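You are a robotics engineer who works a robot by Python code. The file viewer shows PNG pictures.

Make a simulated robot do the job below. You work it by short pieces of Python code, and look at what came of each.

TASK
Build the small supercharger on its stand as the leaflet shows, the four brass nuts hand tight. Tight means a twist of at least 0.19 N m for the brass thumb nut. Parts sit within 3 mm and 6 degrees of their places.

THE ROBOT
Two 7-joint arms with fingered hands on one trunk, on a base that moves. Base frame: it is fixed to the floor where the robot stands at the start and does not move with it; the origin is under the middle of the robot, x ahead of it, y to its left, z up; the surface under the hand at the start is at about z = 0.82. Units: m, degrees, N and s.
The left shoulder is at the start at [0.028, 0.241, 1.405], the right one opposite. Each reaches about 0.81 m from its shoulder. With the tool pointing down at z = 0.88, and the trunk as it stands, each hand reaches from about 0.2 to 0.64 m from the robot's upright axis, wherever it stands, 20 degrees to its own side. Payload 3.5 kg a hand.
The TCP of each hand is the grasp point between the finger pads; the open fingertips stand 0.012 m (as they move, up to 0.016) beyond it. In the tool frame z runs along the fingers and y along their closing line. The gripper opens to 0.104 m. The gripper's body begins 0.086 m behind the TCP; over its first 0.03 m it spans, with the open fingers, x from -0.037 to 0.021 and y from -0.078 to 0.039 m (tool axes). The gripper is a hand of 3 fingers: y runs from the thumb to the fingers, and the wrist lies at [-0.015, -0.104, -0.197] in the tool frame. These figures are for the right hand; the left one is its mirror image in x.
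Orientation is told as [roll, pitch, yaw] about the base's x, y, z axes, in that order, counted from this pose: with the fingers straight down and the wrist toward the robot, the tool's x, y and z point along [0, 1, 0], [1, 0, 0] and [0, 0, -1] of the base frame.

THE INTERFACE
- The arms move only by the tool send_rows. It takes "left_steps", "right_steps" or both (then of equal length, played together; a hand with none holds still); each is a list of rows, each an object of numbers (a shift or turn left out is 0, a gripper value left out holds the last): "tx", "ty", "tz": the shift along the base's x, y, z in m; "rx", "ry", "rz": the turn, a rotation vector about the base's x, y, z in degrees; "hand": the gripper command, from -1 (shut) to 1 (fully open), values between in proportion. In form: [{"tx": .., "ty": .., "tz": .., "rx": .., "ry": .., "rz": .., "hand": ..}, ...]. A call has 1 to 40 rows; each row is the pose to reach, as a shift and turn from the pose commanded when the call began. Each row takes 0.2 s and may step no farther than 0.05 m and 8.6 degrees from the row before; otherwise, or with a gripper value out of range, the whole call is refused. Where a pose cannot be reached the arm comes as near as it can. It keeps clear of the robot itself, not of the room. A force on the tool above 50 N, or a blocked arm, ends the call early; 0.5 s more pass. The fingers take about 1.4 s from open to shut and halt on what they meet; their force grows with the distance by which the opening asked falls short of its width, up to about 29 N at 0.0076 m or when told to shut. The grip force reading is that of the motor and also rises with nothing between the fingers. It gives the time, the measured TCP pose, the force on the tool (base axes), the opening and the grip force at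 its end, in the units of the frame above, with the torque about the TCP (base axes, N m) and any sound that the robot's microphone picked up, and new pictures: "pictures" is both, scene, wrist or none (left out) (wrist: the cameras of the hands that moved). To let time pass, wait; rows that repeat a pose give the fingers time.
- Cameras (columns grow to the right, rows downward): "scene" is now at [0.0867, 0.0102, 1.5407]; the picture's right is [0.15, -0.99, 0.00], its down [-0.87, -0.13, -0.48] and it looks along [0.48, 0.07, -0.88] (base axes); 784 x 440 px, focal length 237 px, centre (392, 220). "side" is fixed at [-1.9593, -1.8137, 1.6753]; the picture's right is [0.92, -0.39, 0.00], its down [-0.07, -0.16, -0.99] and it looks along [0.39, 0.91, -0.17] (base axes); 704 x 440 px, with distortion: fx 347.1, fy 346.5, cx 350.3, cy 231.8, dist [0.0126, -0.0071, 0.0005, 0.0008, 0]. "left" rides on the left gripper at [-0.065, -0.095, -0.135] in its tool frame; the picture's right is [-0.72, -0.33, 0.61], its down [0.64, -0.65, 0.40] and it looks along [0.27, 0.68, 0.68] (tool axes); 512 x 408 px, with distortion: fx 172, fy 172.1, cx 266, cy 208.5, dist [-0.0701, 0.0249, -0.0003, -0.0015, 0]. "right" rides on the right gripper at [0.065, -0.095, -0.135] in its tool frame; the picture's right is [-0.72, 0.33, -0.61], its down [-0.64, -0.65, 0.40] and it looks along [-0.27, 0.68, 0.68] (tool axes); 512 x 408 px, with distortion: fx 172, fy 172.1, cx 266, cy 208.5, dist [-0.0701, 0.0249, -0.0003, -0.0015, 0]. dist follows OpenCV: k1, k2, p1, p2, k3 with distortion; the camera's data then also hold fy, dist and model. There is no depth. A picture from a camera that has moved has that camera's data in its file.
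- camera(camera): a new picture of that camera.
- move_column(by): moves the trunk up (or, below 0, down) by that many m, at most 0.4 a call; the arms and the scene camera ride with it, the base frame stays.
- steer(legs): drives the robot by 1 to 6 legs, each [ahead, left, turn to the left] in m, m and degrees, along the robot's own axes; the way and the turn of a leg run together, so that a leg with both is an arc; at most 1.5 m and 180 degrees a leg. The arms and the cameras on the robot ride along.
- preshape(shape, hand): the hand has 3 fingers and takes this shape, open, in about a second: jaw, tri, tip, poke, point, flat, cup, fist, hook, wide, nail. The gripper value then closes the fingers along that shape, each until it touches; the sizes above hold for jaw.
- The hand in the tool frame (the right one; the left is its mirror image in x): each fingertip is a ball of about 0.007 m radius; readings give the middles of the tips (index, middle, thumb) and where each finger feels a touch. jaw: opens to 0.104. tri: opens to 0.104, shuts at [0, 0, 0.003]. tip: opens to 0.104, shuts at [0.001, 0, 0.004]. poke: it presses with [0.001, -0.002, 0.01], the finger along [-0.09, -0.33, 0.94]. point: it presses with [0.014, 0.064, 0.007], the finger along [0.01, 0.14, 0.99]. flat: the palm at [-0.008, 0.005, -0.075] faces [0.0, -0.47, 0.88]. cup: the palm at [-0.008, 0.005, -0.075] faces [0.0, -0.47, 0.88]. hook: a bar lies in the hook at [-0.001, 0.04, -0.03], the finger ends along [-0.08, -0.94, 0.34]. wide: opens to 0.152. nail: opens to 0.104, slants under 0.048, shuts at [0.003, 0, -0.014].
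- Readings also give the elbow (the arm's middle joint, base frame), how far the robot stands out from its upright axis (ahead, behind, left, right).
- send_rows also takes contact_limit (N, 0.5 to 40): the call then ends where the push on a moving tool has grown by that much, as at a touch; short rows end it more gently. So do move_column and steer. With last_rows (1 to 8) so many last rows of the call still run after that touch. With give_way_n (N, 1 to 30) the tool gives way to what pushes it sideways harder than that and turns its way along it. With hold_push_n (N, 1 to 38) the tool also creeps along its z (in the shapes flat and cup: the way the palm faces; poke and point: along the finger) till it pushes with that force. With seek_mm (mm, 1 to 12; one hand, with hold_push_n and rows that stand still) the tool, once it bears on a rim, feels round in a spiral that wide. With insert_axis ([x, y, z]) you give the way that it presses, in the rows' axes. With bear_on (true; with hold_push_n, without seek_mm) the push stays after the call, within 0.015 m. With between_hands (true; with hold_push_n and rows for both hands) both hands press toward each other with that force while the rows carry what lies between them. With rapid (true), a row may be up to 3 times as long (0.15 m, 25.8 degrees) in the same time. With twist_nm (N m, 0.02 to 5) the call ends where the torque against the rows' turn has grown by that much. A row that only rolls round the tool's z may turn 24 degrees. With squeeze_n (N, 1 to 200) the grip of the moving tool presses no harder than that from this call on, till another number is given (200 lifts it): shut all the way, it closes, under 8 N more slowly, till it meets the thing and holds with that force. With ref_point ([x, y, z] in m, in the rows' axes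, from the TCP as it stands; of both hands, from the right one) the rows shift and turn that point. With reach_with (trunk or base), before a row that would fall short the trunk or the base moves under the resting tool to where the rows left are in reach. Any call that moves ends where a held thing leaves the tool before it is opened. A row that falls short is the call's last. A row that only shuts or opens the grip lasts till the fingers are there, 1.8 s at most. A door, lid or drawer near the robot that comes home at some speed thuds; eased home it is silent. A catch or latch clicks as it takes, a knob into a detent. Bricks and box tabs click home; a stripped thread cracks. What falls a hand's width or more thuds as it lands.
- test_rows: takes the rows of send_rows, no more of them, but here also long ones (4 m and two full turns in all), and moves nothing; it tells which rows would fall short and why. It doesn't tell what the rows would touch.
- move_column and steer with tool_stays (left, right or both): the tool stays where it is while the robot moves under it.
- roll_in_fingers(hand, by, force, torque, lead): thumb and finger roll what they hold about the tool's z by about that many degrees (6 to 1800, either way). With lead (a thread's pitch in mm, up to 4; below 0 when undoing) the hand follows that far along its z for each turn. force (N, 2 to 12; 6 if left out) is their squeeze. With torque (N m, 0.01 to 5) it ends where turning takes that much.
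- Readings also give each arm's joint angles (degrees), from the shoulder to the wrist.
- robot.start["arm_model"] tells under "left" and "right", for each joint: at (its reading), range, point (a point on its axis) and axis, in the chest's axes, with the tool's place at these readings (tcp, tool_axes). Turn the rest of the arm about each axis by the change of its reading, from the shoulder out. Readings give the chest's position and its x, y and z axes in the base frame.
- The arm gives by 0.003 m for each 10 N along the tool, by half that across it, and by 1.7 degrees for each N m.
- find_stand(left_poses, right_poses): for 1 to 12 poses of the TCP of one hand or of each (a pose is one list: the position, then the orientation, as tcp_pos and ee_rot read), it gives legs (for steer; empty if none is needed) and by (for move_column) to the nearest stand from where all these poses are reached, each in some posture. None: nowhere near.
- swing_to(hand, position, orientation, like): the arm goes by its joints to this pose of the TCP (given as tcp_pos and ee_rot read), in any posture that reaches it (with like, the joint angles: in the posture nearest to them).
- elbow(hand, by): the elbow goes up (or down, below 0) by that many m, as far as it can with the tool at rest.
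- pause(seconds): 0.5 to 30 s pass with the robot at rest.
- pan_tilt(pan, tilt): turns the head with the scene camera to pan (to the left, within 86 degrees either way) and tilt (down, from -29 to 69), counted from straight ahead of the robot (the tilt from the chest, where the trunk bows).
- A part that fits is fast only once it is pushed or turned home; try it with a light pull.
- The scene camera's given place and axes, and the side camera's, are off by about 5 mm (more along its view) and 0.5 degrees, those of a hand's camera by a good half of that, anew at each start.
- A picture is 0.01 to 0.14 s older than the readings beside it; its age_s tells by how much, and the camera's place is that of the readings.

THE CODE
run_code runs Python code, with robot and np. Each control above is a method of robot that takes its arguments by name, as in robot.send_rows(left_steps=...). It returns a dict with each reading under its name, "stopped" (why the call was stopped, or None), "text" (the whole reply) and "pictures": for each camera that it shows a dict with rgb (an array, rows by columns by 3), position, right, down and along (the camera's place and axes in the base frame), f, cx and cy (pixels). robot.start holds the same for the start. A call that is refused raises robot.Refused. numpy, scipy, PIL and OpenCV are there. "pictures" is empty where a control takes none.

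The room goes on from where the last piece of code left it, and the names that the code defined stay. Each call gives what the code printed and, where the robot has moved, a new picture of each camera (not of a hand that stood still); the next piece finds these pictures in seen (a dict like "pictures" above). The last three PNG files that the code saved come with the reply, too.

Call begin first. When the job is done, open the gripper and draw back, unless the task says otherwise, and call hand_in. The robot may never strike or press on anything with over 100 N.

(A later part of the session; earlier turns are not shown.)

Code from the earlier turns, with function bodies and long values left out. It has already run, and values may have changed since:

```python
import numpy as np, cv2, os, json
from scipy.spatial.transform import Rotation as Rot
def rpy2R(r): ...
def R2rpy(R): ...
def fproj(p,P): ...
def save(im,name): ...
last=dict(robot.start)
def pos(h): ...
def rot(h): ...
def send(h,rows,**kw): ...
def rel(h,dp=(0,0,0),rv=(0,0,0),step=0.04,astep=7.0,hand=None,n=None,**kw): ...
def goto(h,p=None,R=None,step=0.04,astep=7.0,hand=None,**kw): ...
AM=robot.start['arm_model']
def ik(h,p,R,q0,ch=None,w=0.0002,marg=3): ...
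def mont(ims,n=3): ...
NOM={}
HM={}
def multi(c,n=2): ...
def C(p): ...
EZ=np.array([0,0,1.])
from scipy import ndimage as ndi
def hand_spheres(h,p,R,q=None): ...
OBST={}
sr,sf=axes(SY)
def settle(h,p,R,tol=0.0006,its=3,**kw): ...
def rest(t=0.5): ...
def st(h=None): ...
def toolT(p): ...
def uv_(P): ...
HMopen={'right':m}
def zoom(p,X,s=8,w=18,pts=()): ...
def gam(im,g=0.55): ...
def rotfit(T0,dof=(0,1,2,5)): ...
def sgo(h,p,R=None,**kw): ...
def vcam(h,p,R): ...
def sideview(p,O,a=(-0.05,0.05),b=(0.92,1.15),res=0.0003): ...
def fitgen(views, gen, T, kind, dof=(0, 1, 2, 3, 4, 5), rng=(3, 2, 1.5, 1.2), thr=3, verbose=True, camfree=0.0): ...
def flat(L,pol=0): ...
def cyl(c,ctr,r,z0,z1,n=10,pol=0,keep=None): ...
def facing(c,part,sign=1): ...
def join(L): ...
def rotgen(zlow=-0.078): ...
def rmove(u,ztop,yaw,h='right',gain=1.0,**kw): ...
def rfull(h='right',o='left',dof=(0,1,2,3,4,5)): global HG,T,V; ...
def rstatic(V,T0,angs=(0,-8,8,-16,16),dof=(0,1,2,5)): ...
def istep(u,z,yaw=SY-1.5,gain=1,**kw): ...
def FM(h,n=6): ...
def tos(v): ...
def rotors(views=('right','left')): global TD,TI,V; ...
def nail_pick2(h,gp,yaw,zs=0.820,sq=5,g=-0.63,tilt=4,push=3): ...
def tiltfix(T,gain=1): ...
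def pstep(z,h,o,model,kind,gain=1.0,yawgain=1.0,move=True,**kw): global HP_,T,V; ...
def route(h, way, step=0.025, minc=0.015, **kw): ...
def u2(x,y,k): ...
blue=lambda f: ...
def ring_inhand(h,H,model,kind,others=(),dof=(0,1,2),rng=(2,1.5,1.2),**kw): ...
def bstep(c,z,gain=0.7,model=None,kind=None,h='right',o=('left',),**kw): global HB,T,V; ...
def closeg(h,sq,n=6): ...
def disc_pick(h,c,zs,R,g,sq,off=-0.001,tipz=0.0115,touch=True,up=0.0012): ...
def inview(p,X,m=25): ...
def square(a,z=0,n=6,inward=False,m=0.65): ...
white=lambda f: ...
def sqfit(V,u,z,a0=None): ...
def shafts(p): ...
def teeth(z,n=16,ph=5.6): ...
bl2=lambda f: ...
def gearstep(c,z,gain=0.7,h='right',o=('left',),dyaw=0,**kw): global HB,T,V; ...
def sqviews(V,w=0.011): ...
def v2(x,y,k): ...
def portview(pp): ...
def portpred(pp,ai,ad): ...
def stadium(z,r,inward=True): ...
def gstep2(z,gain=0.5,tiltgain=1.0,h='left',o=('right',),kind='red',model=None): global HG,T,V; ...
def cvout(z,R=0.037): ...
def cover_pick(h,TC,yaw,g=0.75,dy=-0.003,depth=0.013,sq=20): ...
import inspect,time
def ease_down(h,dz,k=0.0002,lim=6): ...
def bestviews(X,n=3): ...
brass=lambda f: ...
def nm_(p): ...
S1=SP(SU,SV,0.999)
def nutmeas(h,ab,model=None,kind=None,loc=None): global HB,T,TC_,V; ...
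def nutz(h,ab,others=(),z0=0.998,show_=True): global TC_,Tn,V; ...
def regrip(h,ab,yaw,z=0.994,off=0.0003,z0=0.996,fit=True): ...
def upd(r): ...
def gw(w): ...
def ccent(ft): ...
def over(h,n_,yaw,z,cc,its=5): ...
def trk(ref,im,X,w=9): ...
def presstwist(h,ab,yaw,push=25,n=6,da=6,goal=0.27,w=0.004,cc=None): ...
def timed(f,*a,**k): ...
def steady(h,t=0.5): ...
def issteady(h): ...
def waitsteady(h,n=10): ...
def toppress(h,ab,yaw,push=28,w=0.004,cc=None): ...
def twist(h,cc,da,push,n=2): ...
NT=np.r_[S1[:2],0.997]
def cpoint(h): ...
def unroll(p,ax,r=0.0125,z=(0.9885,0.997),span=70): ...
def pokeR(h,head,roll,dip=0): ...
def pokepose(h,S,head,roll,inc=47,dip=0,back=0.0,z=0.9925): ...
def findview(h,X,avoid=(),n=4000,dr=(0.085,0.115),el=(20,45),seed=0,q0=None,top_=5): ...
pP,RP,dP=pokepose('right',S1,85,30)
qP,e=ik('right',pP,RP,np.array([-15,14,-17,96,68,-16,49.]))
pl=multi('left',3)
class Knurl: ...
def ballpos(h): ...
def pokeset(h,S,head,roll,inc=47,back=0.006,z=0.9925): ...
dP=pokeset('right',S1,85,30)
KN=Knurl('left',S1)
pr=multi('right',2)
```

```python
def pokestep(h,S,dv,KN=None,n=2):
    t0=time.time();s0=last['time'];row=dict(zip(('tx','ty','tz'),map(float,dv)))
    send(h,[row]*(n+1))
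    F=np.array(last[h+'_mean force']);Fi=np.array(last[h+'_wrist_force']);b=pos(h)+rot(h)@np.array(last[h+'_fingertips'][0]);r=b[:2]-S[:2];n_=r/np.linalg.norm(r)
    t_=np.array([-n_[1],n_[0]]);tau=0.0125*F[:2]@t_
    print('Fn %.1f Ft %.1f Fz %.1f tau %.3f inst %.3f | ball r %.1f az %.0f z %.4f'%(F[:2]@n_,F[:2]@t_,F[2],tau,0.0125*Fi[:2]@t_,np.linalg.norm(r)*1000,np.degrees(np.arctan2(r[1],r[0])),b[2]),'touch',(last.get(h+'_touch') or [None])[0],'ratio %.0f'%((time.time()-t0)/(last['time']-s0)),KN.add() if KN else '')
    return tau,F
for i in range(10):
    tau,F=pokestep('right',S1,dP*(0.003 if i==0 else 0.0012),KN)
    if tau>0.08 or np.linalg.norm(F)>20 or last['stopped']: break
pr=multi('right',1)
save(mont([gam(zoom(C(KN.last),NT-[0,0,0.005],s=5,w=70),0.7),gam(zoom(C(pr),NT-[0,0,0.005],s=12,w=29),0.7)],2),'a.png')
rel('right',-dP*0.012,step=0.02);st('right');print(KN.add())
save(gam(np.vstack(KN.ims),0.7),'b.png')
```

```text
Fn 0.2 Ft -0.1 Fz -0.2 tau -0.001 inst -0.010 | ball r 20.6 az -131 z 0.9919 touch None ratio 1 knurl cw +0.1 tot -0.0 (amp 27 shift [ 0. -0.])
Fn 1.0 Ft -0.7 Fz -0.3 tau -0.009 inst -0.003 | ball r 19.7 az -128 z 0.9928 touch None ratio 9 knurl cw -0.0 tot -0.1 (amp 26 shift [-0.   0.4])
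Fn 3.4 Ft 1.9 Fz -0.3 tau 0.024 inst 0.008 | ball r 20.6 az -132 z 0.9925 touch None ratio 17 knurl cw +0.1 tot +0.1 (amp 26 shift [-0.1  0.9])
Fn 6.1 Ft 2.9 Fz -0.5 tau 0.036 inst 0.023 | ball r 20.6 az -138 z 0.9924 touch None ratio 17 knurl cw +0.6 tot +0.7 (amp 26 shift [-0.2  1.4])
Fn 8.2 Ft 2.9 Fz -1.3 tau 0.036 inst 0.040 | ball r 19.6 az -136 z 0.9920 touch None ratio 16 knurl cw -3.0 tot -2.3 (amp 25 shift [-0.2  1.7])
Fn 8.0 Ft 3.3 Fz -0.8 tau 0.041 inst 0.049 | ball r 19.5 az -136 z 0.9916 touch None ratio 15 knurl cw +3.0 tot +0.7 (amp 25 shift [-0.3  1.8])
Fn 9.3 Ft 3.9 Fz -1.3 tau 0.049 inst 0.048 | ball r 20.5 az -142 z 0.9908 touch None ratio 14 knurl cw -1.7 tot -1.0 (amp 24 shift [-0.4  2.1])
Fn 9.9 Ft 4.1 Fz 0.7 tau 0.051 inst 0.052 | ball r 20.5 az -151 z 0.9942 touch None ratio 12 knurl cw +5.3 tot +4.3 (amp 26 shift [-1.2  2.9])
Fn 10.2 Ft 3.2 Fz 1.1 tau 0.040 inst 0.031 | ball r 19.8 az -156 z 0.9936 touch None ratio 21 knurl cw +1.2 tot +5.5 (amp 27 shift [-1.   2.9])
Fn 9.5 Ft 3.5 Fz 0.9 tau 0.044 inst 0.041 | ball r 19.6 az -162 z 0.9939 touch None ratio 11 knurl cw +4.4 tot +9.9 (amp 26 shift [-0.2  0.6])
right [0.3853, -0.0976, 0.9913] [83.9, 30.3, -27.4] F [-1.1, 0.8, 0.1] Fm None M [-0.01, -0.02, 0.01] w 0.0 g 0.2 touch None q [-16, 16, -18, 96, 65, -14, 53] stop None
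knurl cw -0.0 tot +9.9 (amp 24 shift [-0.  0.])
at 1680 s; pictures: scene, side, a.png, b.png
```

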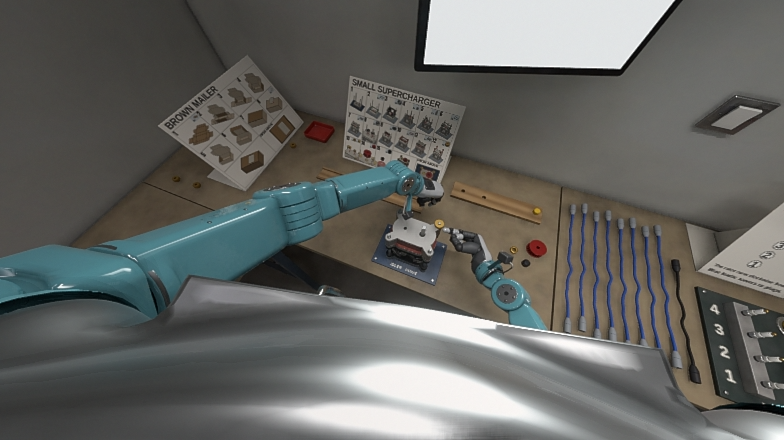

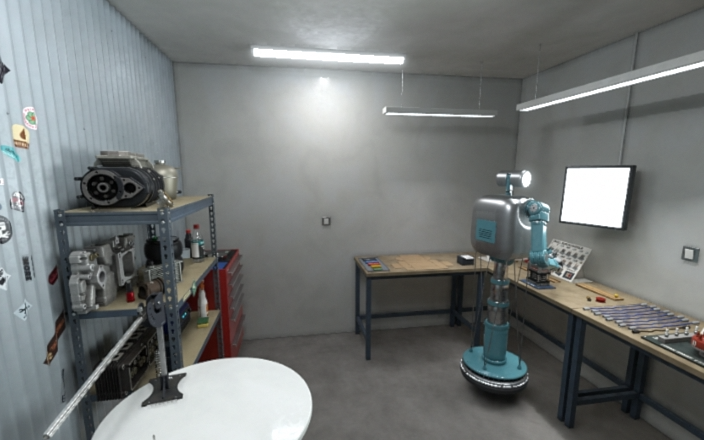

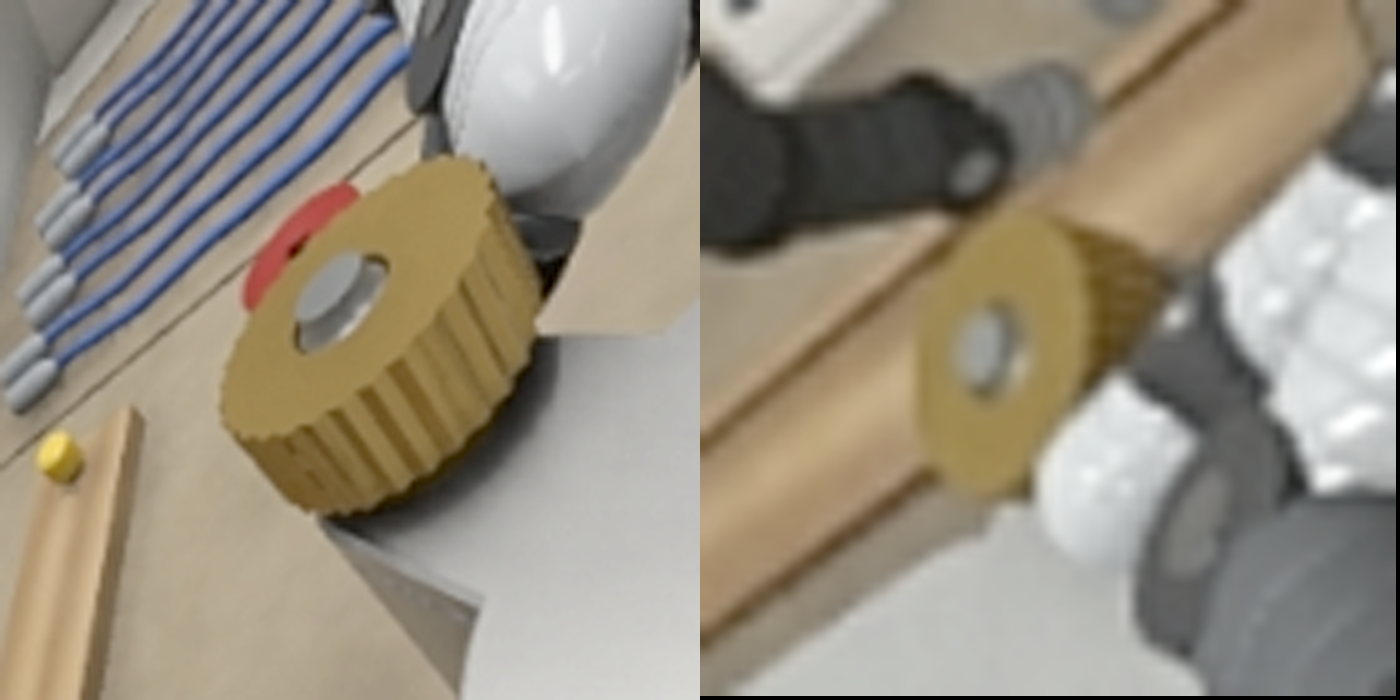

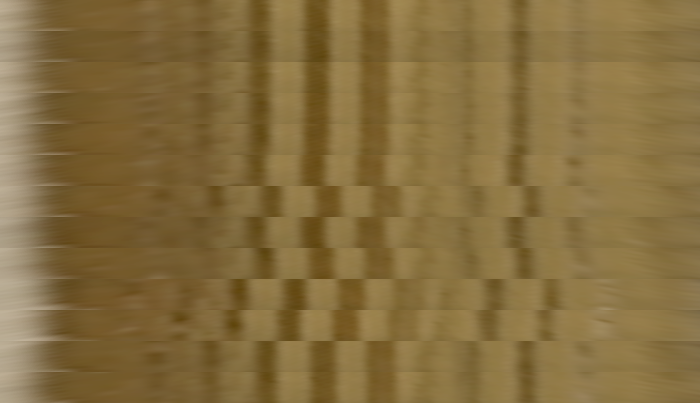

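```python
dP=pokeset('right',S1,85,30,inc=40,back=0.005);print(KN.add())
tau,F=pokestep('right',S1,dP*0.004,KN,n=1+1)
for i in range(8):
    tau,F=pokestep('right',S1,dP*0.0015,KN)
    if np.linalg.norm(F)>14 or last['stopped']: break
for i in range(4): pokestep('right',S1,dP*0,KN,n=0)
rel('right',-dP*0.014,step=0.02);st('right');print(KN.add())
save(gam(np.vstack(KN.ims[-16:]),0.7),'b.png')
```

```text
settle [ 0.0005 -0.0005 -0.    ]
knurl cw +0.1 tot +10.0 (amp 24 shift [ 0.1 -0. ])
Fn 0.6 Ft 0.4 Fz 0.1 tau 0.006 inst 0.000 | ball r 19.8 az -132 z 0.9917 touch None ratio 6 knurl cw -0.2 tot +9.8 (amp 25 shift [-0.   0.4])
Fn 1.5 Ft 0.5 Fz 0.5 tau 0.007 inst 0.010 | ball r 19.6 az -132 z 0.9916 touch [0.005, 0.0038, 0.0109] ratio 12 knurl cw +0.2 tot +9.9 (amp 26 shift [-0.1  0.8])
Fn 4.0 Ft 1.7 Fz -0.3 tau 0.022 inst 0.026 | ball r 20.0 az -134 z 0.9911 touch [0.0047, 0.0041, 0.0108] ratio 11 knurl cw +0.0 tot +10.0 (amp 26 shift [-0.1  1. ])
Fn 5.4 Ft 2.2 Fz -0.7 tau 0.028 inst 0.034 | ball r 20.2 az -134 z 0.9921 touch [0.0057, 0.0038, 0.0117] ratio 11 knurl cw -0.0 tot +10.0 (amp 26 shift [-0.   1.2])
Fn 8.0 Ft 3.7 Fz -0.8 tau 0.046 inst 0.048 | ball r 20.1 az -134 z 0.9922 touch [0.0047, 0.0039, 0.0106] ratio 11 knurl cw +0.1 tot +10.0 (amp 25 shift [-0.1  1.8])
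Fn 9.3 Ft 4.2 Fz -1.1 tau 0.053 inst 0.053 | ball r 20.2 az -135 z 0.9921 touch [0.0049, 0.0043, 0.0113] ratio 11 knurl cw +0.0 tot +10.0 (amp 24 shift [-0.1  2. ])
Fn 10.5 Ft 6.6 Fz -0.3 tau 0.082 inst 0.069 | ball r 20.3 az -138 z 0.9915 touch [0.0051, 0.002, 0.0095] ratio 12 knurl cw +3.6 tot +13.6 (amp 27 shift [-0.3  2. ])
Fn 11.5 Ft 6.2 Fz -0.8 tau 0.077 inst 0.074 | ball r 19.9 az -140 z 0.9920 touch [0.0054, 0.003, 0.0096] ratio 11 knurl cw +0.1 tot +13.7 (amp 26 shift [-0.3  2.6])
Fn 12.1 Ft 7.7 Fz -1.4 tau 0.097 inst 0.095 | ball r 19.4 az -147 z 0.9918 touch [0.0049, 0.0033, 0.01] ratio 11 knurl cw +0.6 tot +14.4 (amp 25 shift [-0.6  3.6])
Fn 13.5 Ft 7.8 Fz 0.4 tau 0.097 inst 0.089 | ball r 19.3 az -146 z 0.9917 touch [0.005, 0.0033, 0.0095] ratio 13 knurl cw +0.3 tot +14.6 (amp 26 shift [-0.7  3.7])
Fn 14.5 Ft 7.6 Fz -0.1 tau 0.096 inst 0.092 | ball r 19.3 az -146 z 0.9917 touch [0.0054, 0.0032, 0.01] ratio 9 knurl cw +0.2 tot +14.8 (amp 27 shift [-0.7  3.7])
Fn 14.0 Ft 7.5 Fz -0.4 tau 0.094 inst 0.096 | ball r 19.3 az -146 z 0.9917 touch [0.005, 0.0024, 0.0099] ratio 12 knurl cw +0.1 tot +14.9 (amp 27 shift [-0.7  3.7])
Fn 13.8 Ft 8.1 Fz -0.1 tau 0.101 inst 0.113 | ball r 19.3 az -146 z 0.9917 touch [0.0045, 0.0027, 0.0096] ratio 11 knurl cw +0.1 tot +14.9 (amp 27 shift [-0.7  3.7])
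right [0.3847, -0.0987, 0.9902] [84.1, 30.1, -27.6] F [0.1, 0.5, -0.3] Fm None M [0.01, 0.01, 0.0] w 0.0 g 0.2 touch None q [-16, 16, -18, 97, 65, -13, 53] stop None
knurl cw -0.6 tot +14.4 (amp 27 shift [ 0.5 -0.9])
at 1692 s; pictures: scene, side, b.png
```

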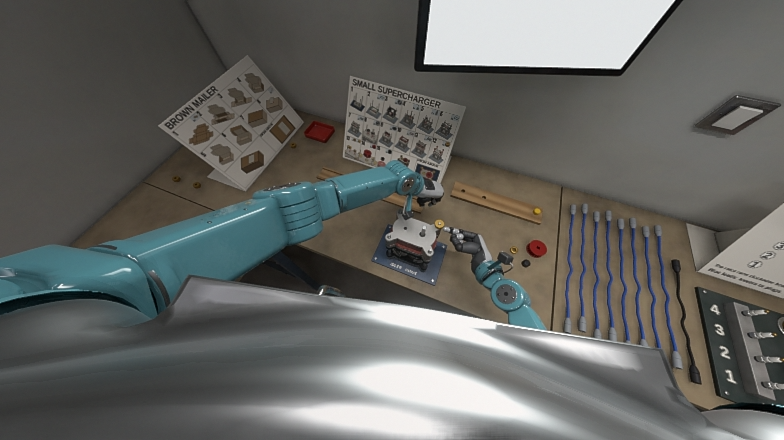

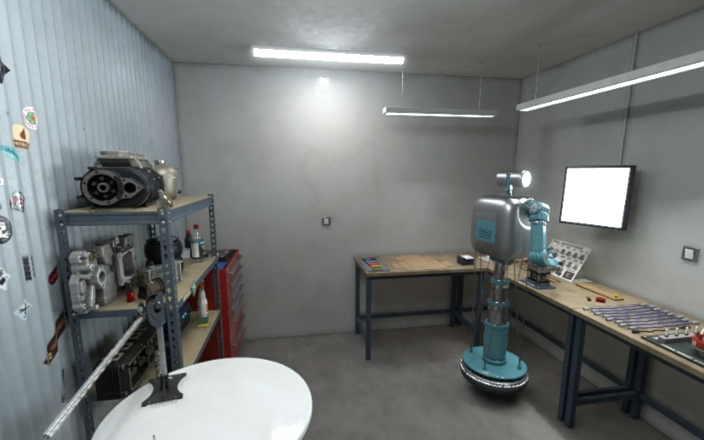

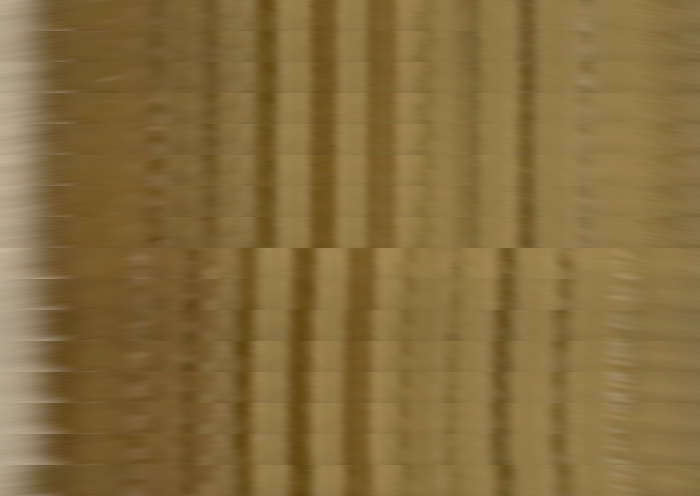

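```python
def stroke(h,S,head,roll,KN,goal=0.235,inc=33,nmax=26,ratio=0.72,fmax=40):
    d=pokeset(h,S,head,roll,inc=inc,back=0.004)
    if KN: print(KN.add())
    tau,F=pokestep(h,S,d*0.005,KN);res=0;cnt=0
    for i in range(nmax):
        b=pos(h)+rot(h)@np.array(last[h+'_fingertips'][0]);r=b[:2]-S[:2];n_=r/np.linalg.norm(r);t_=np.array([-n_[1],n_[0]])
        incid=np.degrees(np.arccos(-n_@d[:2]))
        if incid>64 or np.linalg.norm(F)>fmax or last['stopped']: print('end of stroke',round(incid));break
        Fn,Ft=F[:2]@n_,F[:2]@t_
        if Fn<2: dv=d*0.002
        else:
            Ftd=min(goal/0.0125+0.8,Ft+4,ratio*(Fn+4));Fnd=max(Ftd/ratio,min(Fn,26))
            dv=np.r_[-n_*np.clip((Fnd-Fn)*0.00045,-0.001,0.0018)-t_*np.clip((Ftd-Ft)*0.00045,-0.0005,0.0015),np.clip((0.9925-b[2])*0.4,-0.0005,0.0005)]
        tau,F=pokestep(h,S,dv,KN);res=max(res,tau)
        cnt=cnt+1 if tau>goal-0.012 else 0
        if cnt>=2: break
    rel(h,-d*0.008+np.r_[F[:2],0]*0.0005,step=0.04);st(h)
    if KN: print(KN.add())
    return res
res=stroke('right',S1,85,30,KN)
save(gam(np.vstack(KN.ims[-22:]),0.7),'b.png')
```

```text
settle [ 0.0004 -0.0008 -0.0004]
knurl cw +0.2 tot +14.5 (amp 27 shift [0.1 0. ])
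Fn 1.9 Ft 1.3 Fz -0.2 tau 0.017 inst 0.019 | ball r 20.3 az -139 z 0.9968 touch [0.005, 0.0043, 0.011] ratio 8 knurl cw -0.1 tot +14.4 (amp 26 shift [-0.1  0.8])
Fn 4.4 Ft 2.8 Fz -0.1 tau 0.035 inst 0.036 | ball r 19.9 az -139 z 0.9967 touch [0.0055, 0.0046, 0.0102] ratio 11 knurl cw -0.0 tot +14.4 (amp 26 shift [-0.   1.2])
Fn 7.5 Ft 4.7 Fz 0.9 tau 0.059 inst 0.067 | ball r 21.0 az -141 z 0.9973 touch [0.0054, 0.0024, 0.0106] ratio 11 knurl cw +0.3 tot +14.7 (amp 27 shift [-0.3  2.4])
Fn 11.5 Ft 6.0 Fz 1.2 tau 0.075 inst 0.078 | ball r 20.0 az -137 z 0.9967 touch [0.0048, 0.0031, 0.0106] ratio 10 knurl cw +0.6 tot +15.3 (amp 27 shift [-0.4  2.7])
Fn 11.5 Ft 8.0 Fz 1.5 tau 0.100 inst 0.088 | ball r 22.2 az -144 z 0.9962 touch [0.0052, 0.0013, 0.0119] ratio 11 knurl cw -4.1 tot +11.2 (amp 28 shift [-0.5  3.1])
Fn 8.1 Ft 8.0 Fz -0.4 tau 0.100 inst 0.049 | ball r 20.3 az -169 z 0.9968 touch [0.0059, -0.0002, 0.0063] ratio 11 knurl cw +0.1 tot +11.3 (amp 26 shift [-0.3  0.9])
end of stroke 74
right [0.3811, -0.0969, 0.9942] [84.0, 29.6, -27.5] F [-0.2, 0.2, 0.4] Fm None M [-0.01, -0.01, -0.01] w 0.0 g 0.1 touch None q [-17, 16, -18, 97, 64, -13, 53] stop None
knurl cw -0.2 tot +11.1 (amp 27 shift [1.3 0.4])
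at 1701 s; pictures: scene, right, side, b.png
```

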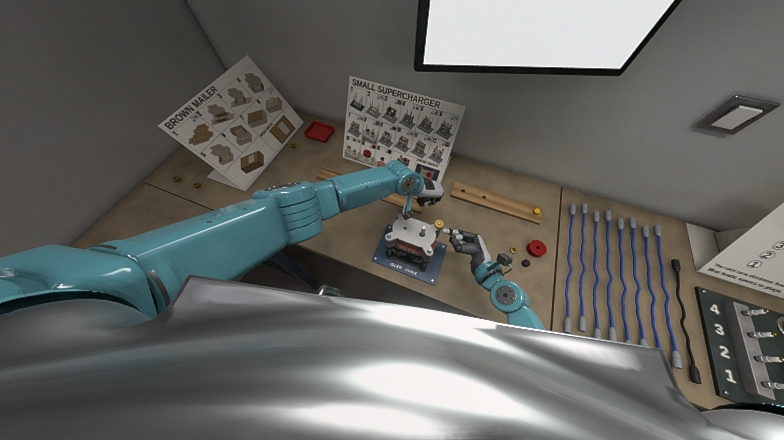

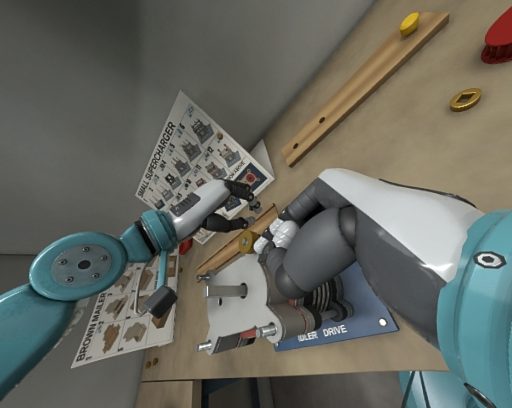

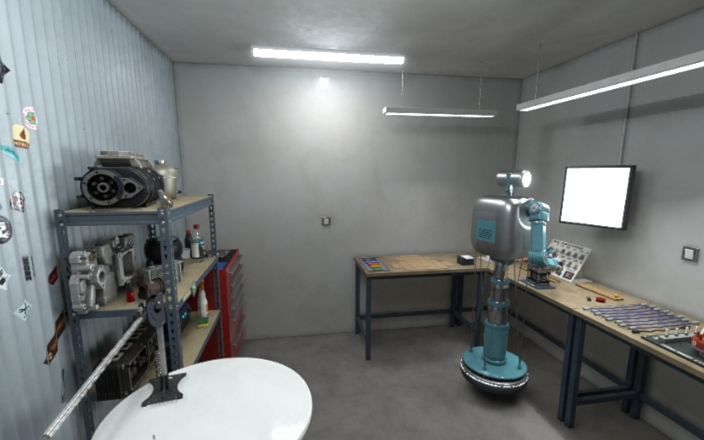

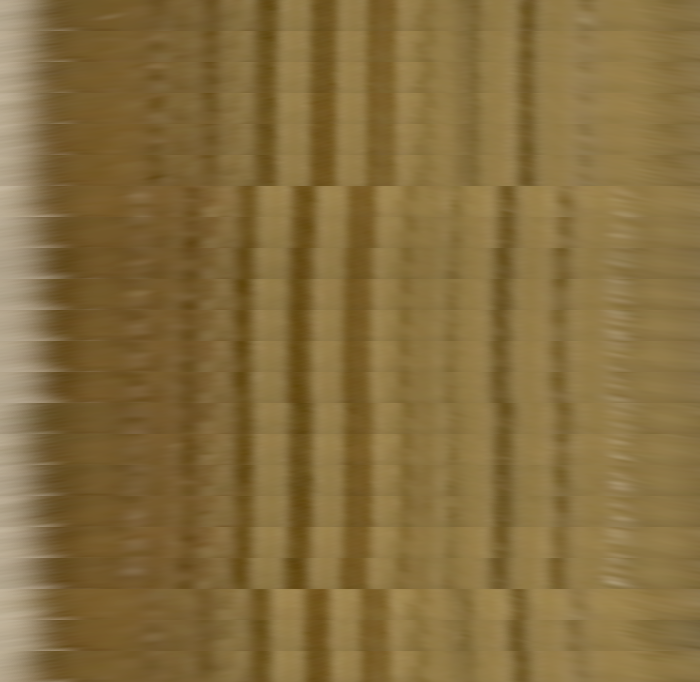

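```python
rel('right',-dP*0.05+[0,0,0.01],step=0.03)
goto('left',pos('left')+np.array(-sr)*0.03+[0,0,0.008],rot('left'),step=0.02)
upd(robot.preshape(shape='jaw',hand='right'));send('right',[{'hand':gw(0.034)}]*2)
ok=route('right',[(np.array([0.40,-0.16,1.04]),[0,0,35]),(np.r_[S1[:2],1.03],[0,0,38]),(np.r_[S1[:2],1.015],[0,0,38])],step=0.03,minc=0.005)
S_l=hand_spheres('left',pos('left'),rot('left'),np.array(last['left_joint angles']))
for yw_ in (38,10,-15):
    print(yw_,min(np.linalg.norm(a-b)-r1-r2 for a,r1 in S_l for b,r2 in hand_spheres('right',np.r_[S1[:2],0.997],rpy2R([0,0,yw_]))).round(3))
regrip('right',(1,1),38,z=0.9965,off=-0.002,z0=0.997)
KN=Knurl('left',S1)
save(gam(zoom(C(KN.last),NT-[0,0,0.005],s=7,w=55),0.7),'a.png')
```

```text
worst (0.025, 'studs', 0, array([ 0.402, -0.079,  1.015]))
38 0.036
10 0.045
-15 0.054
nut top 0.9963 score 27 axis in hand [ 0.   1.3 18.3]
regrip err [0.1 0.2 0.5]
right [0.4009, -0.0771, 0.9963] [-0.1, -0.5, 37.9] F [0.8, 0.3, -0.1] Fm None M [0.04, 0.0, 0.02] w 0.0366 g 0.0 touch None q [23, 29, -51, 106, 24, -61, 17] stop None
period 11.85000000000004 at -6.799999999999102
at 1713 s; pictures: scene, right, left, side, a.png
```

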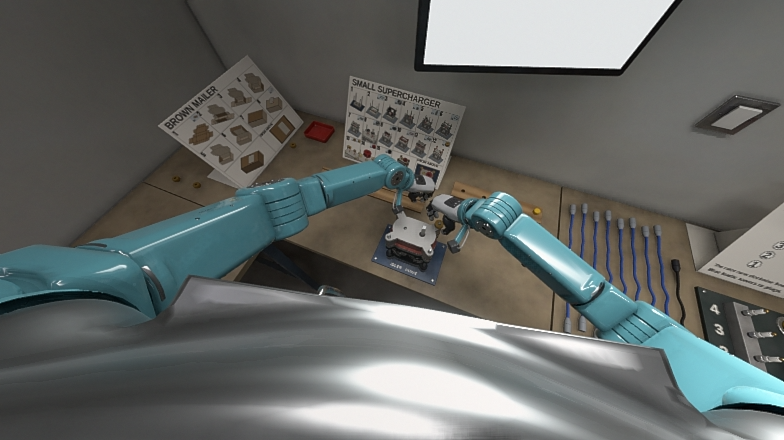

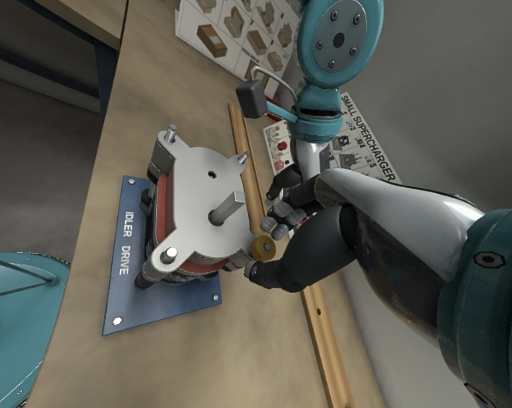

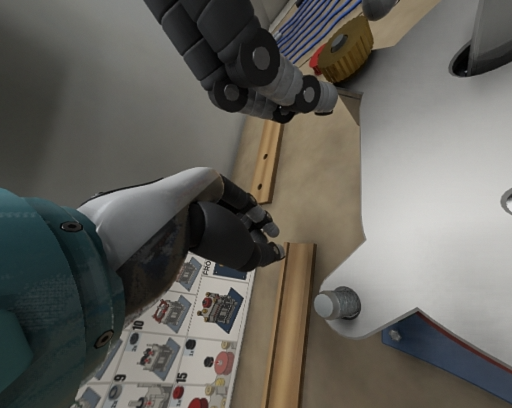

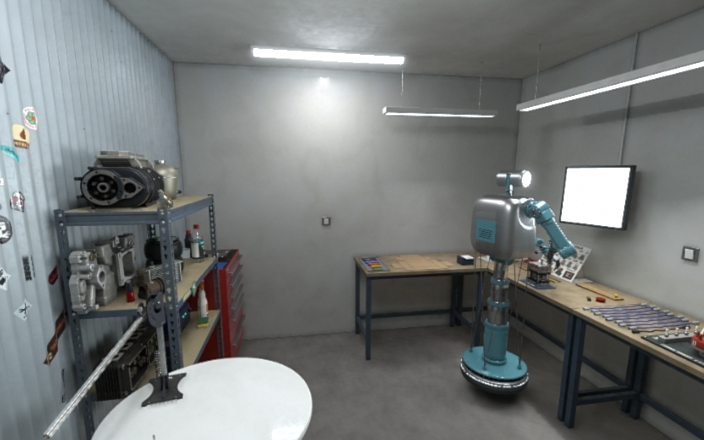

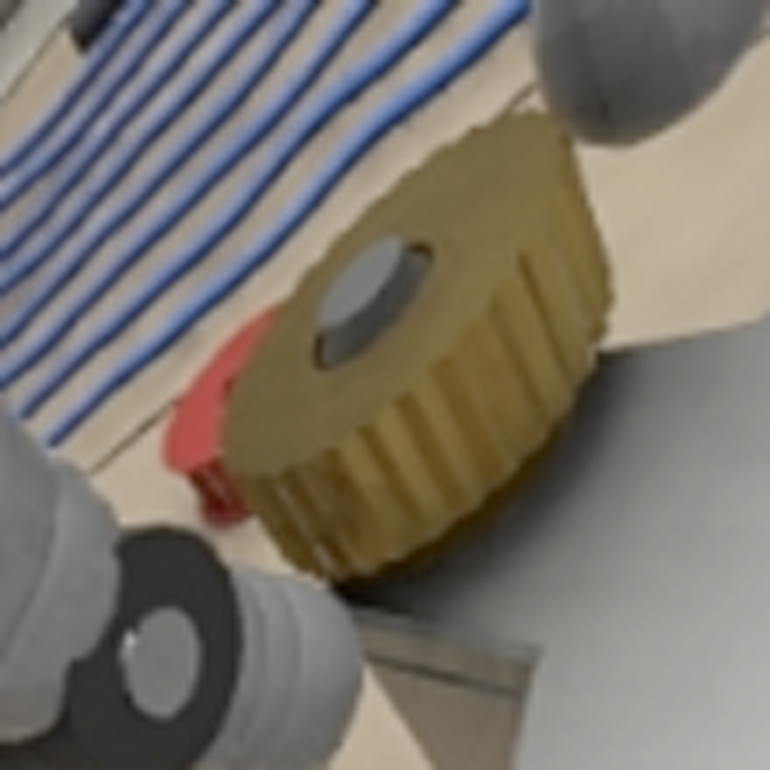

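```python
def ntouch(h):
    tc=last.get(h+'_touch');return 0 if not tc else sum(a is not None for a in tc)
def pinchtwist(h,S,KN=None,sq=18,goal=0.24,n=8,da=6):
    send(h,[{'hand':gw(0.0245)}]*3,squeeze_n=sq)
    send(h,[{'hand':gw(0.021)}]*3);st(h)
    send(h,[{'hand':gw(0.0178)}]*3);st(h)
    best=0
    if ntouch(h)>=2 and abs(last[h+'_wrist_force'][2])<5:
        send(h,[{'hand':-1}]*2,squeeze_n=sq);st(h);print(last[h+'_fingertips'])
        for i in range(n):
            if ntouch(h)<2 or last[h+'_wrist_force'][2]>14 or last[h+'_width']<0.009: print('unsteady');break
            rp=np.r_[S[:2]-pos(h)[:2],0];rp=rot(h)[:,0]*(-0.001 if h=='right' else 0.001)
            send(h,[{'rz':-da/2},{'rz':-da}],ref_point=[float(a) for a in rp])
            F=np.array(last[h+'_wrist_force']);M=np.array(last[h+'_moment'])-np.cross(rp,F);best=max(best,M[2])
            print('yaw',last[h+'_ee_rot'][2],'F',F,'Mz %.3f'%M[2],'g',last[h+'_finger_force'],'w',last[h+'_width'],'nt',ntouch(h),'z',pos(h)[2],KN.add() if KN else '')
            if M[2]>goal:
                Ms=[M[2]]
                for k in range(2): rest(0.5);Ms.append((np.array(last[h+'_moment'])-np.cross(rp,last[h+'_wrist_force']))[2])
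                print('held',np.round(Ms,3))
                if np.mean(Ms)>goal-0.015: break
            if last['stopped']: break
    else: print('not steady')
    send(h,[{'hand':gw(0.034)}]*2);st(h)
    return best
pinchtwist('right',S1,KN)
print(KN.add());save(gam(zoom(C(KN.last),NT-[0,0,0.005],s=7,w=55),0.7),'a.png');save(gam(np.vstack(KN.ims),0.7),'b.png')
```

```text
right [0.4012, -0.0771, 0.9966] [-0.2, -0.4, 37.9] F [0.0, 0.5, 0.3] Fm [-1.04, -0.32, 0.88] M [0.0, 0.02, 0.02] w 0.0234 g 0.1 touch None q [23, 29, -51, 106, 25, -61, 17] stop None
right [0.4007, -0.0771, 0.9967] [-0.1, -0.4, 37.9] F [0.1, -0.1, -0.8] Fm [-0.85, -0.43, 0.1] M [0.07, -0.02, 0.01] w 0.0215 g 0.1 touch None q [23, 29, -51, 106, 24, -61, 17] stop None
not steady
right [0.4011, -0.0771, 0.9966] [-0.1, -0.4, 37.9] F [0.3, -0.5, 0.1] Fm [-0.06, -0.07, -0.09] M [-0.01, 0.0, -0.03] w 0.0364 g 0.1 touch None q [23, 29, -51, 106, 24, -61, 17] stop None
knurl cw -0.1 tot -0.1 (amp 15 shift [-0.1  0.1])
at 1717 s; pictures: scene, side, a.png, b.png
```

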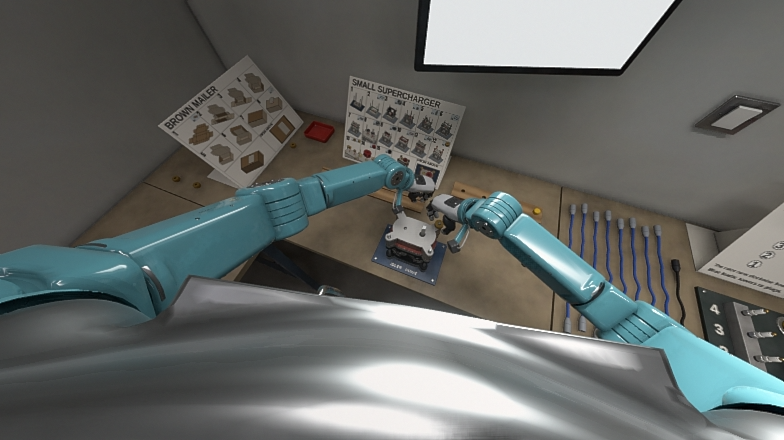

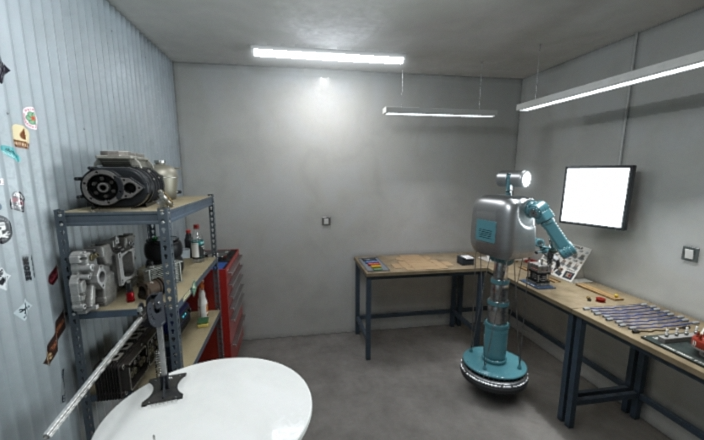

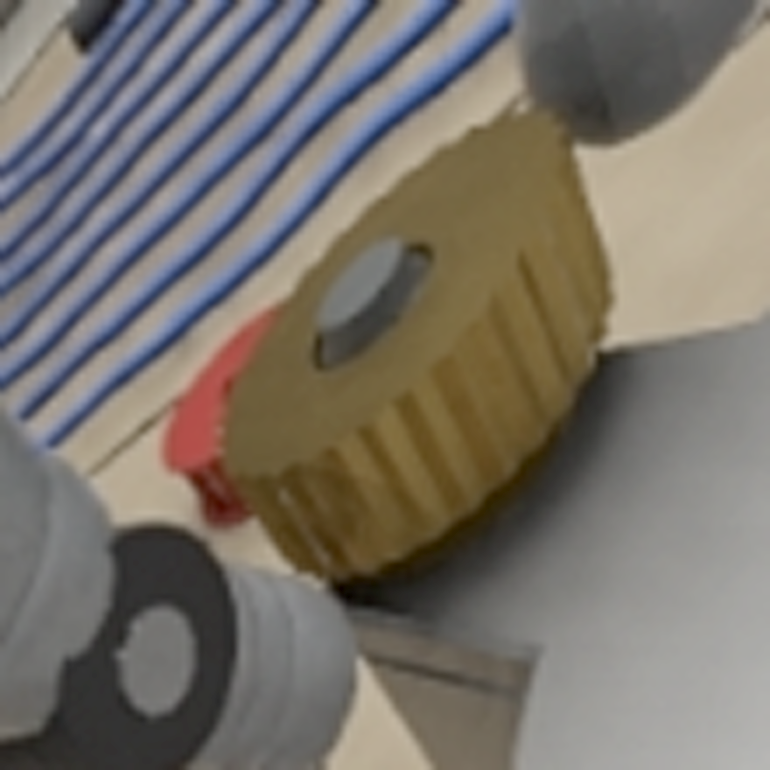

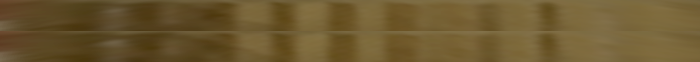

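```python
def pinchtwist(h,S,KN=None,sq=18,goal=0.24,n=8,da=6):
    send(h,[{'hand':gw(0.023)}]*3,squeeze_n=sq)
    for w in (0.0195,0.016,0.0128):
        timed(send,h,[{'hand':gw(w)}]*4);st(h)
        if ntouch(h)>=2 or abs(last[h+'_wrist_force'][2])>5: break
    best=0
    if ntouch(h)>=2 and abs(last[h+'_wrist_force'][2])<6:
        send(h,[{'hand':-1}]*2,squeeze_n=sq);st(h);print(last[h+'_fingertips'])
        for i in range(n):
            if ntouch(h)<2 or last[h+'_wrist_force'][2]>14 or last[h+'_width']<0.009: print('unsteady');break
            rp=rot(h)[:,0]*(-0.001 if h=='right' else 0.001)
            send(h,[{'rz':-da/2},{'rz':-da}],ref_point=[float(a) for a in rp])
            F=np.array(last[h+'_wrist_force']);M=np.array(last[h+'_moment'])-np.cross(rp,F);best=max(best,M[2])
            print('yaw',last[h+'_ee_rot'][2],'F',F,'Mz %.3f'%M[2],'g',last[h+'_finger_force'],'w',last[h+'_width'],'nt',ntouch(h),'z',pos(h)[2],KN.add() if KN else '')
            if M[2]>goal:
                Ms=[M[2]]
                for k in range(2): rest(0.5);Ms.append((np.array(last[h+'_moment'])-np.cross(rp,last[h+'_wrist_force']))[2])
                print('held',np.round(Ms,3))
                if np.mean(Ms)>goal-0.015: break
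            if last['stopped']: break
    else: print('not steady')
    send(h,[{'hand':gw(0.034)}]*2);st(h)
    return best
rel('right',-rot('right')[:,1]*0.001)
pinchtwist('right',S1,KN)
print(KN.add());save(gam(zoom(C(KN.last),NT-[0,0,0.005],s=7,w=55),0.7),'a.png');save(gam(np.vstack(KN.ims),0.7),'b.png')
```

```text
[wall 7.8 sim 1.0]
right [0.401, -0.0786, 0.9963] [-0.1, -0.4, 37.9] F [-0.4, 0.2, -0.6] Fm [-1.04, -0.13, 0.71] M [0.02, -0.03, -0.01] w 0.0232 g 0.0 touch None q [23, 29, -51, 106, 25, -61, 17] stop None
>>  | stopped in row 4 (right hand): the held thing left the tool; the commanded pose is now the measured one
STOPPED: stopped in row 4 (right hand): the held thing left the tool; the commanded pose is now the measured one
   [wall 21.6 sim 2.2]
right [0.4016, -0.0769, 1.0061] [-0.1, -0.6, 38.0] F [0.2, -0.3, 2.8] Fm [-2.4, -1.31, 10.38] M [-0.01, 0.02, -0.04] w 0.0173 g 0.1 touch None q [23, 29, -51, 108, 25, -62, 17] stop stopped in row 4 (right hand): the held thing left the tool; the commanded pose is now the measured one
   [wall 12.0 sim 1.1]
right [0.4012, -0.0772, 1.0058] [-0.1, -0.5, 38.0] F [0.0, 0.2, 1.5] Fm [-1.46, -0.71, 4.94] M [-0.05, 0.0, 0.02] w 0.0164 g 3.6 touch None q [23, 29, -51, 108, 25, -62, 17] stop None
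not steady
right [0.4021, -0.0774, 1.0075] [-0.1, -0.6, 38.0] F [-0.7, 0.2, -0.3] Fm [0.08, -0.32, 0.38] M [0.01, -0.01, -0.01] w 0.0345 g 0.1 touch None q [23, 29, -51, 108, 25, -62, 17] stop None
knurl cw +5.8 tot +5.7 (amp 9 shift [-0.1  0.1])
at 1726 s; pictures: scene, right, side, a.png, b.png
```

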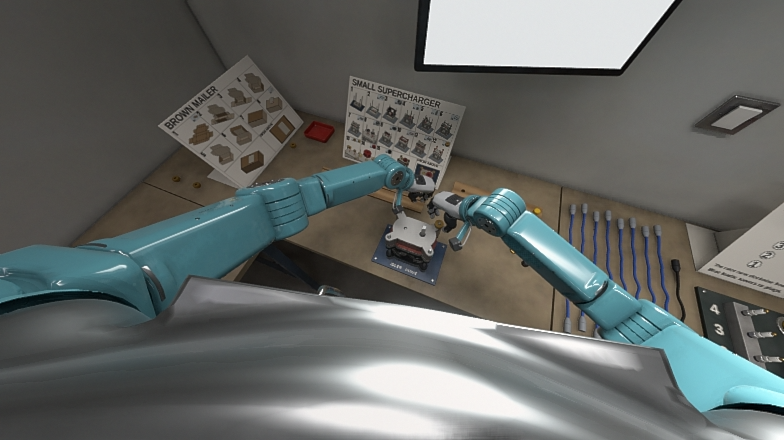

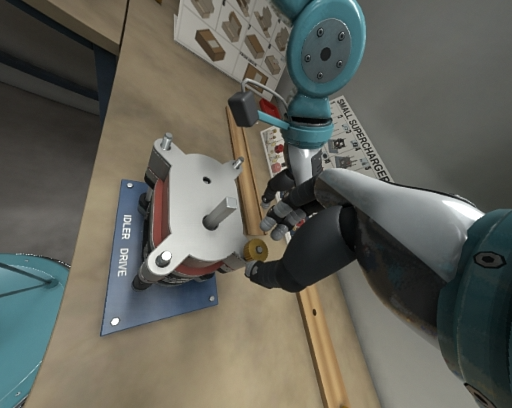

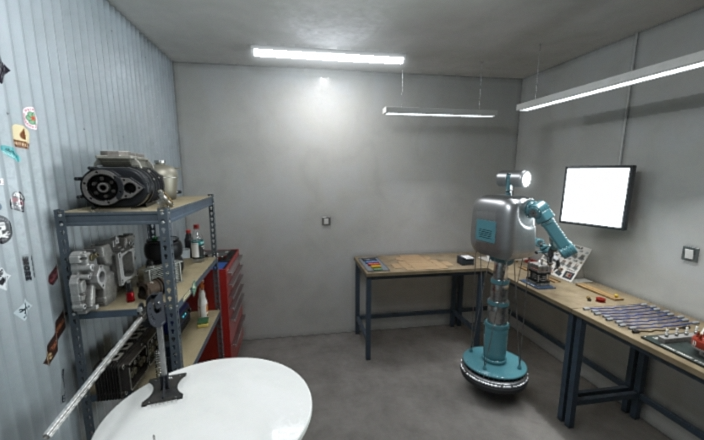

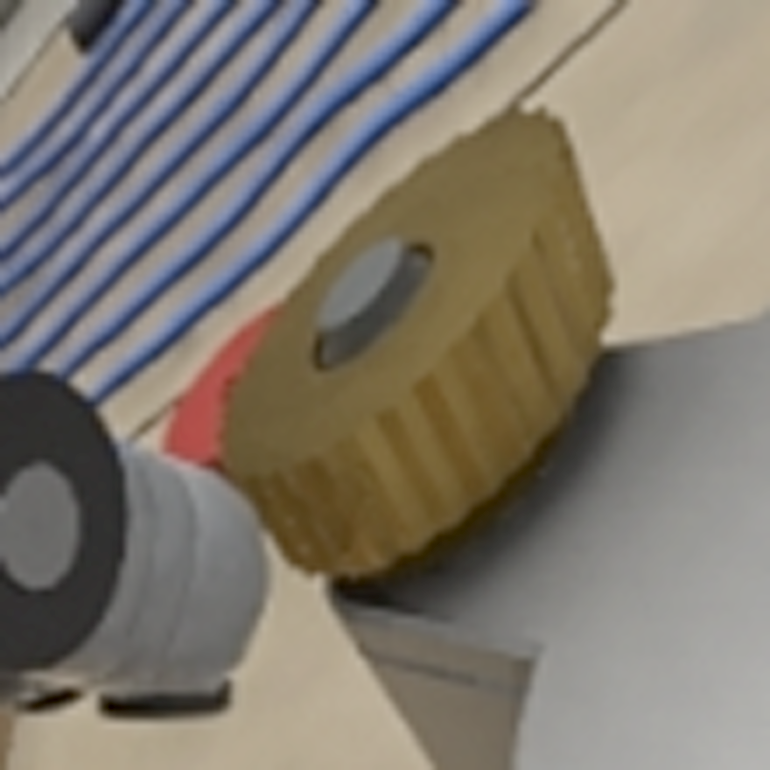

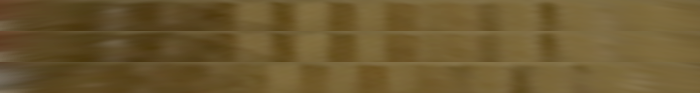

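```python
rel('right',[0,0,0.03],step=0.015)
ok=route('right',[(np.array([0.40,-0.16,1.04]),[0,0,35])],step=0.03,minc=0.005)
upd(robot.preshape(shape='poke',hand='right'))
ok=route('right',[(pP-dP*0.04+[0,0,0.005],RP)],step=0.03,minc=0.01)
goto('left',np.array([0.513,-0.045,0.922]),[9,-1,-63],step=0.02)
def pokeset(h,S,head,roll,inc=47,back=0.005,z=0.9925):
    R,d=pokeR(h,head,roll,0);lf=np.cross(EZ,d);i=np.radians(inc)
    tg=np.r_[S[:2],z]+0.020*(-d*np.cos(i)+lf*np.sin(i))-d*back
    b=ballpos(h)
    if np.linalg.norm(b-tg)>0.015: goto(h,tg-d*0.008-R@np.array(last[h+'_fingertips'][0]),R,step=0.015)
    for k in range(5):
        Tt=toolT(multi(h,1));b=Tt[:3,3]+Tt[:3,:3]@np.array(last[h+'_fingertips'][0]);e=tg-b
        if np.linalg.norm(e)<0.0009 or k==4: break
        rel(h,e*(0.9 if k==0 else 0.6),0.7*Rot.from_matrix(R@Tt[:3,:3].T).as_rotvec(degrees=True),step=0.006)
    print('pokeset',(e*1000).round(1),last[h+'_fingertips'][0]);return d
def stroke(h,S,head,roll,KN,goal=0.235,inc=33,nmax=26,ratio=0.65,fmax=40,imax=68,z=0.9925):
    d=pokeset(h,S,head,roll,inc=inc,back=0.004,z=z)
    if KN: print(KN.add())
    tau,F=pokestep(h,S,d*0.004,KN);res=0;cnt=0
    for i in range(nmax):
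        b=pos(h)+rot(h)@np.array(last[h+'_fingertips'][0]);r=b[:2]-S[:2];n_=r/np.linalg.norm(r);t_=np.array([-n_[1],n_[0]])
        incid=np.degrees(np.arccos(-n_@d[:2]))
        if incid>imax or np.linalg.norm(F)>fmax or last['stopped']: print('end of stroke',round(incid));break
        Fn,Ft=F[:2]@n_,F[:2]@t_
        if Fn<1.5: dv=d*0.002
        else:
            Ftd=min(goal/0.0125+0.8,Ft+4,ratio*(Fn+3));Fnd=min(max(Ftd/ratio,Fn),30)
            dv=np.r_[-n_*np.clip((Fnd-Fn)*0.0005,-0.001,0.002)-t_*np.clip((Ftd-Ft)*0.0004,-0.0005,0.0012),np.clip((z-b[2])*0.4,-0.0005,0.0005)]
        tau,F=pokestep(h,S,dv,KN);res=max(res,tau)
        cnt=cnt+1 if tau>goal-0.012 else 0
        if cnt>=2: break
    rel(h,-d*0.008+np.r_[F[:2],0]*0.0005,step=0.04);st(h)
    if KN: print(KN.add())
    return res
dP=pokeset('right',S1,85,30,inc=30);KN=Knurl('left',S1);im0=KN.last
res=stroke('right',S1,85,30,KN,inc=28)
save(mont([gam(zoom(C(p),NT-[0,0,0.005],s=7,w=50),0.7) for p in (im0,KN.last)],2),'a.png');save(gam(np.vstack(KN.ims[-22:]),0.7),'b.png')
```

```text
worst (0.051, 'studs', 0, array([ 0.401, -0.119,  1.038]))
worst (0.055, 'stack', 0, array([ 0.381, -0.133,  0.997]))
goto err [-0.0028 -0.0011 -0.0013] [-0.   0.3  0. ]
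pokeset [-0.4  0.   1.4] [0.0035, 0.0009, 0.0019]
period 11.400000000000034 at -9.999999999999147
pokeset [-0.2 -0.6 -0.6] [0.0035, 0.0009, 0.0019]
knurl cw -0.0 tot -0.0 (amp 24 shift [0.1 0.1])
Fn 1.6 Ft 0.4 Fz -0.4 tau 0.005 inst 0.008 | ball r 22.1 az -124 z 0.9932 touch None ratio 10 knurl cw +0.0 tot +0.0 (amp 25 shift [0.1 0.8])
Fn 3.8 Ft 0.8 Fz -0.4 tau 0.009 inst 0.010 | ball r 21.9 az -124 z 0.9928 touch None ratio 23 knurl cw -0.1 tot -0.0 (amp 25 shift [0. 1.])
Fn 6.5 Ft 2.4 Fz -0.5 tau 0.030 inst 0.029 | ball r 21.3 az -126 z 0.9921 touch None ratio 19 knurl cw -0.0 tot -0.1 (amp 26 shift [0.  1.3])
Fn 8.5 Ft 3.6 Fz -0.3 tau 0.045 inst 0.013 | ball r 20.9 az -144 z 0.9946 touch None ratio 19 knurl cw +0.1 tot +0.1 (amp 25 shift [-0.8  2.1])
Fn 9.0 Ft 2.5 Fz 1.9 tau 0.031 inst 0.013 | ball r 21.8 az -147 z 0.9933 touch None ratio 29 knurl cw +0.0 tot +0.1 (amp 25 shift [-1.   3.2])
Fn 9.8 Ft 3.9 Fz 2.5 tau 0.049 inst 0.048 | ball r 20.6 az -151 z 0.9934 touch None ratio 37 knurl cw -0.1 tot +0.0 (amp 27 shift [-1.   2.9])
Fn 13.1 Ft 3.9 Fz 1.1 tau 0.048 inst 0.030 | ball r 20.3 az -151 z 0.9932 touch None ratio 32 knurl cw +0.4 tot +0.4 (amp 26 shift [-1.1  3.9])
Fn 13.2 Ft 4.6 Fz 0.7 tau 0.057 inst 0.053 | ball r 20.3 az -151 z 0.9932 touch None ratio 21 knurl cw +0.5 tot +0.9 (amp 27 shift [-1.   3.7])
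Fn 10.2 Ft 5.4 Fz -1.9 tau 0.067 inst 0.076 | ball r 19.8 az -162 z 0.9889 touch [0.0042, 0.0006, 0.0103] ratio 21 knurl cw +3.8 tot +4.7 (amp 25 shift [-0.2  1.9])
Fn 10.2 Ft 5.6 Fz -4.7 tau 0.070 inst 0.027 | ball r 19.2 az -169 z 0.9880 touch None ratio 19 knurl cw +5.0 tot +9.7 (amp 26 shift [-0.5  2.4])
end of stroke 74
right [0.3818, -0.0925, 0.9876] [84.3, 30.4, -27.2] F [-1.5, -0.7, -0.5] Fm None M [0.0, 0.01, 0.03] w 0.0002 g 0.0 touch None q [-16, 16, -19, 96, 66, -13, 52] stop None
knurl cw +0.5 tot +10.2 (amp 28 shift [ 0.4 -0.2])
at 1748 s; pictures: scene, right, left, side, a.png, b.png
```

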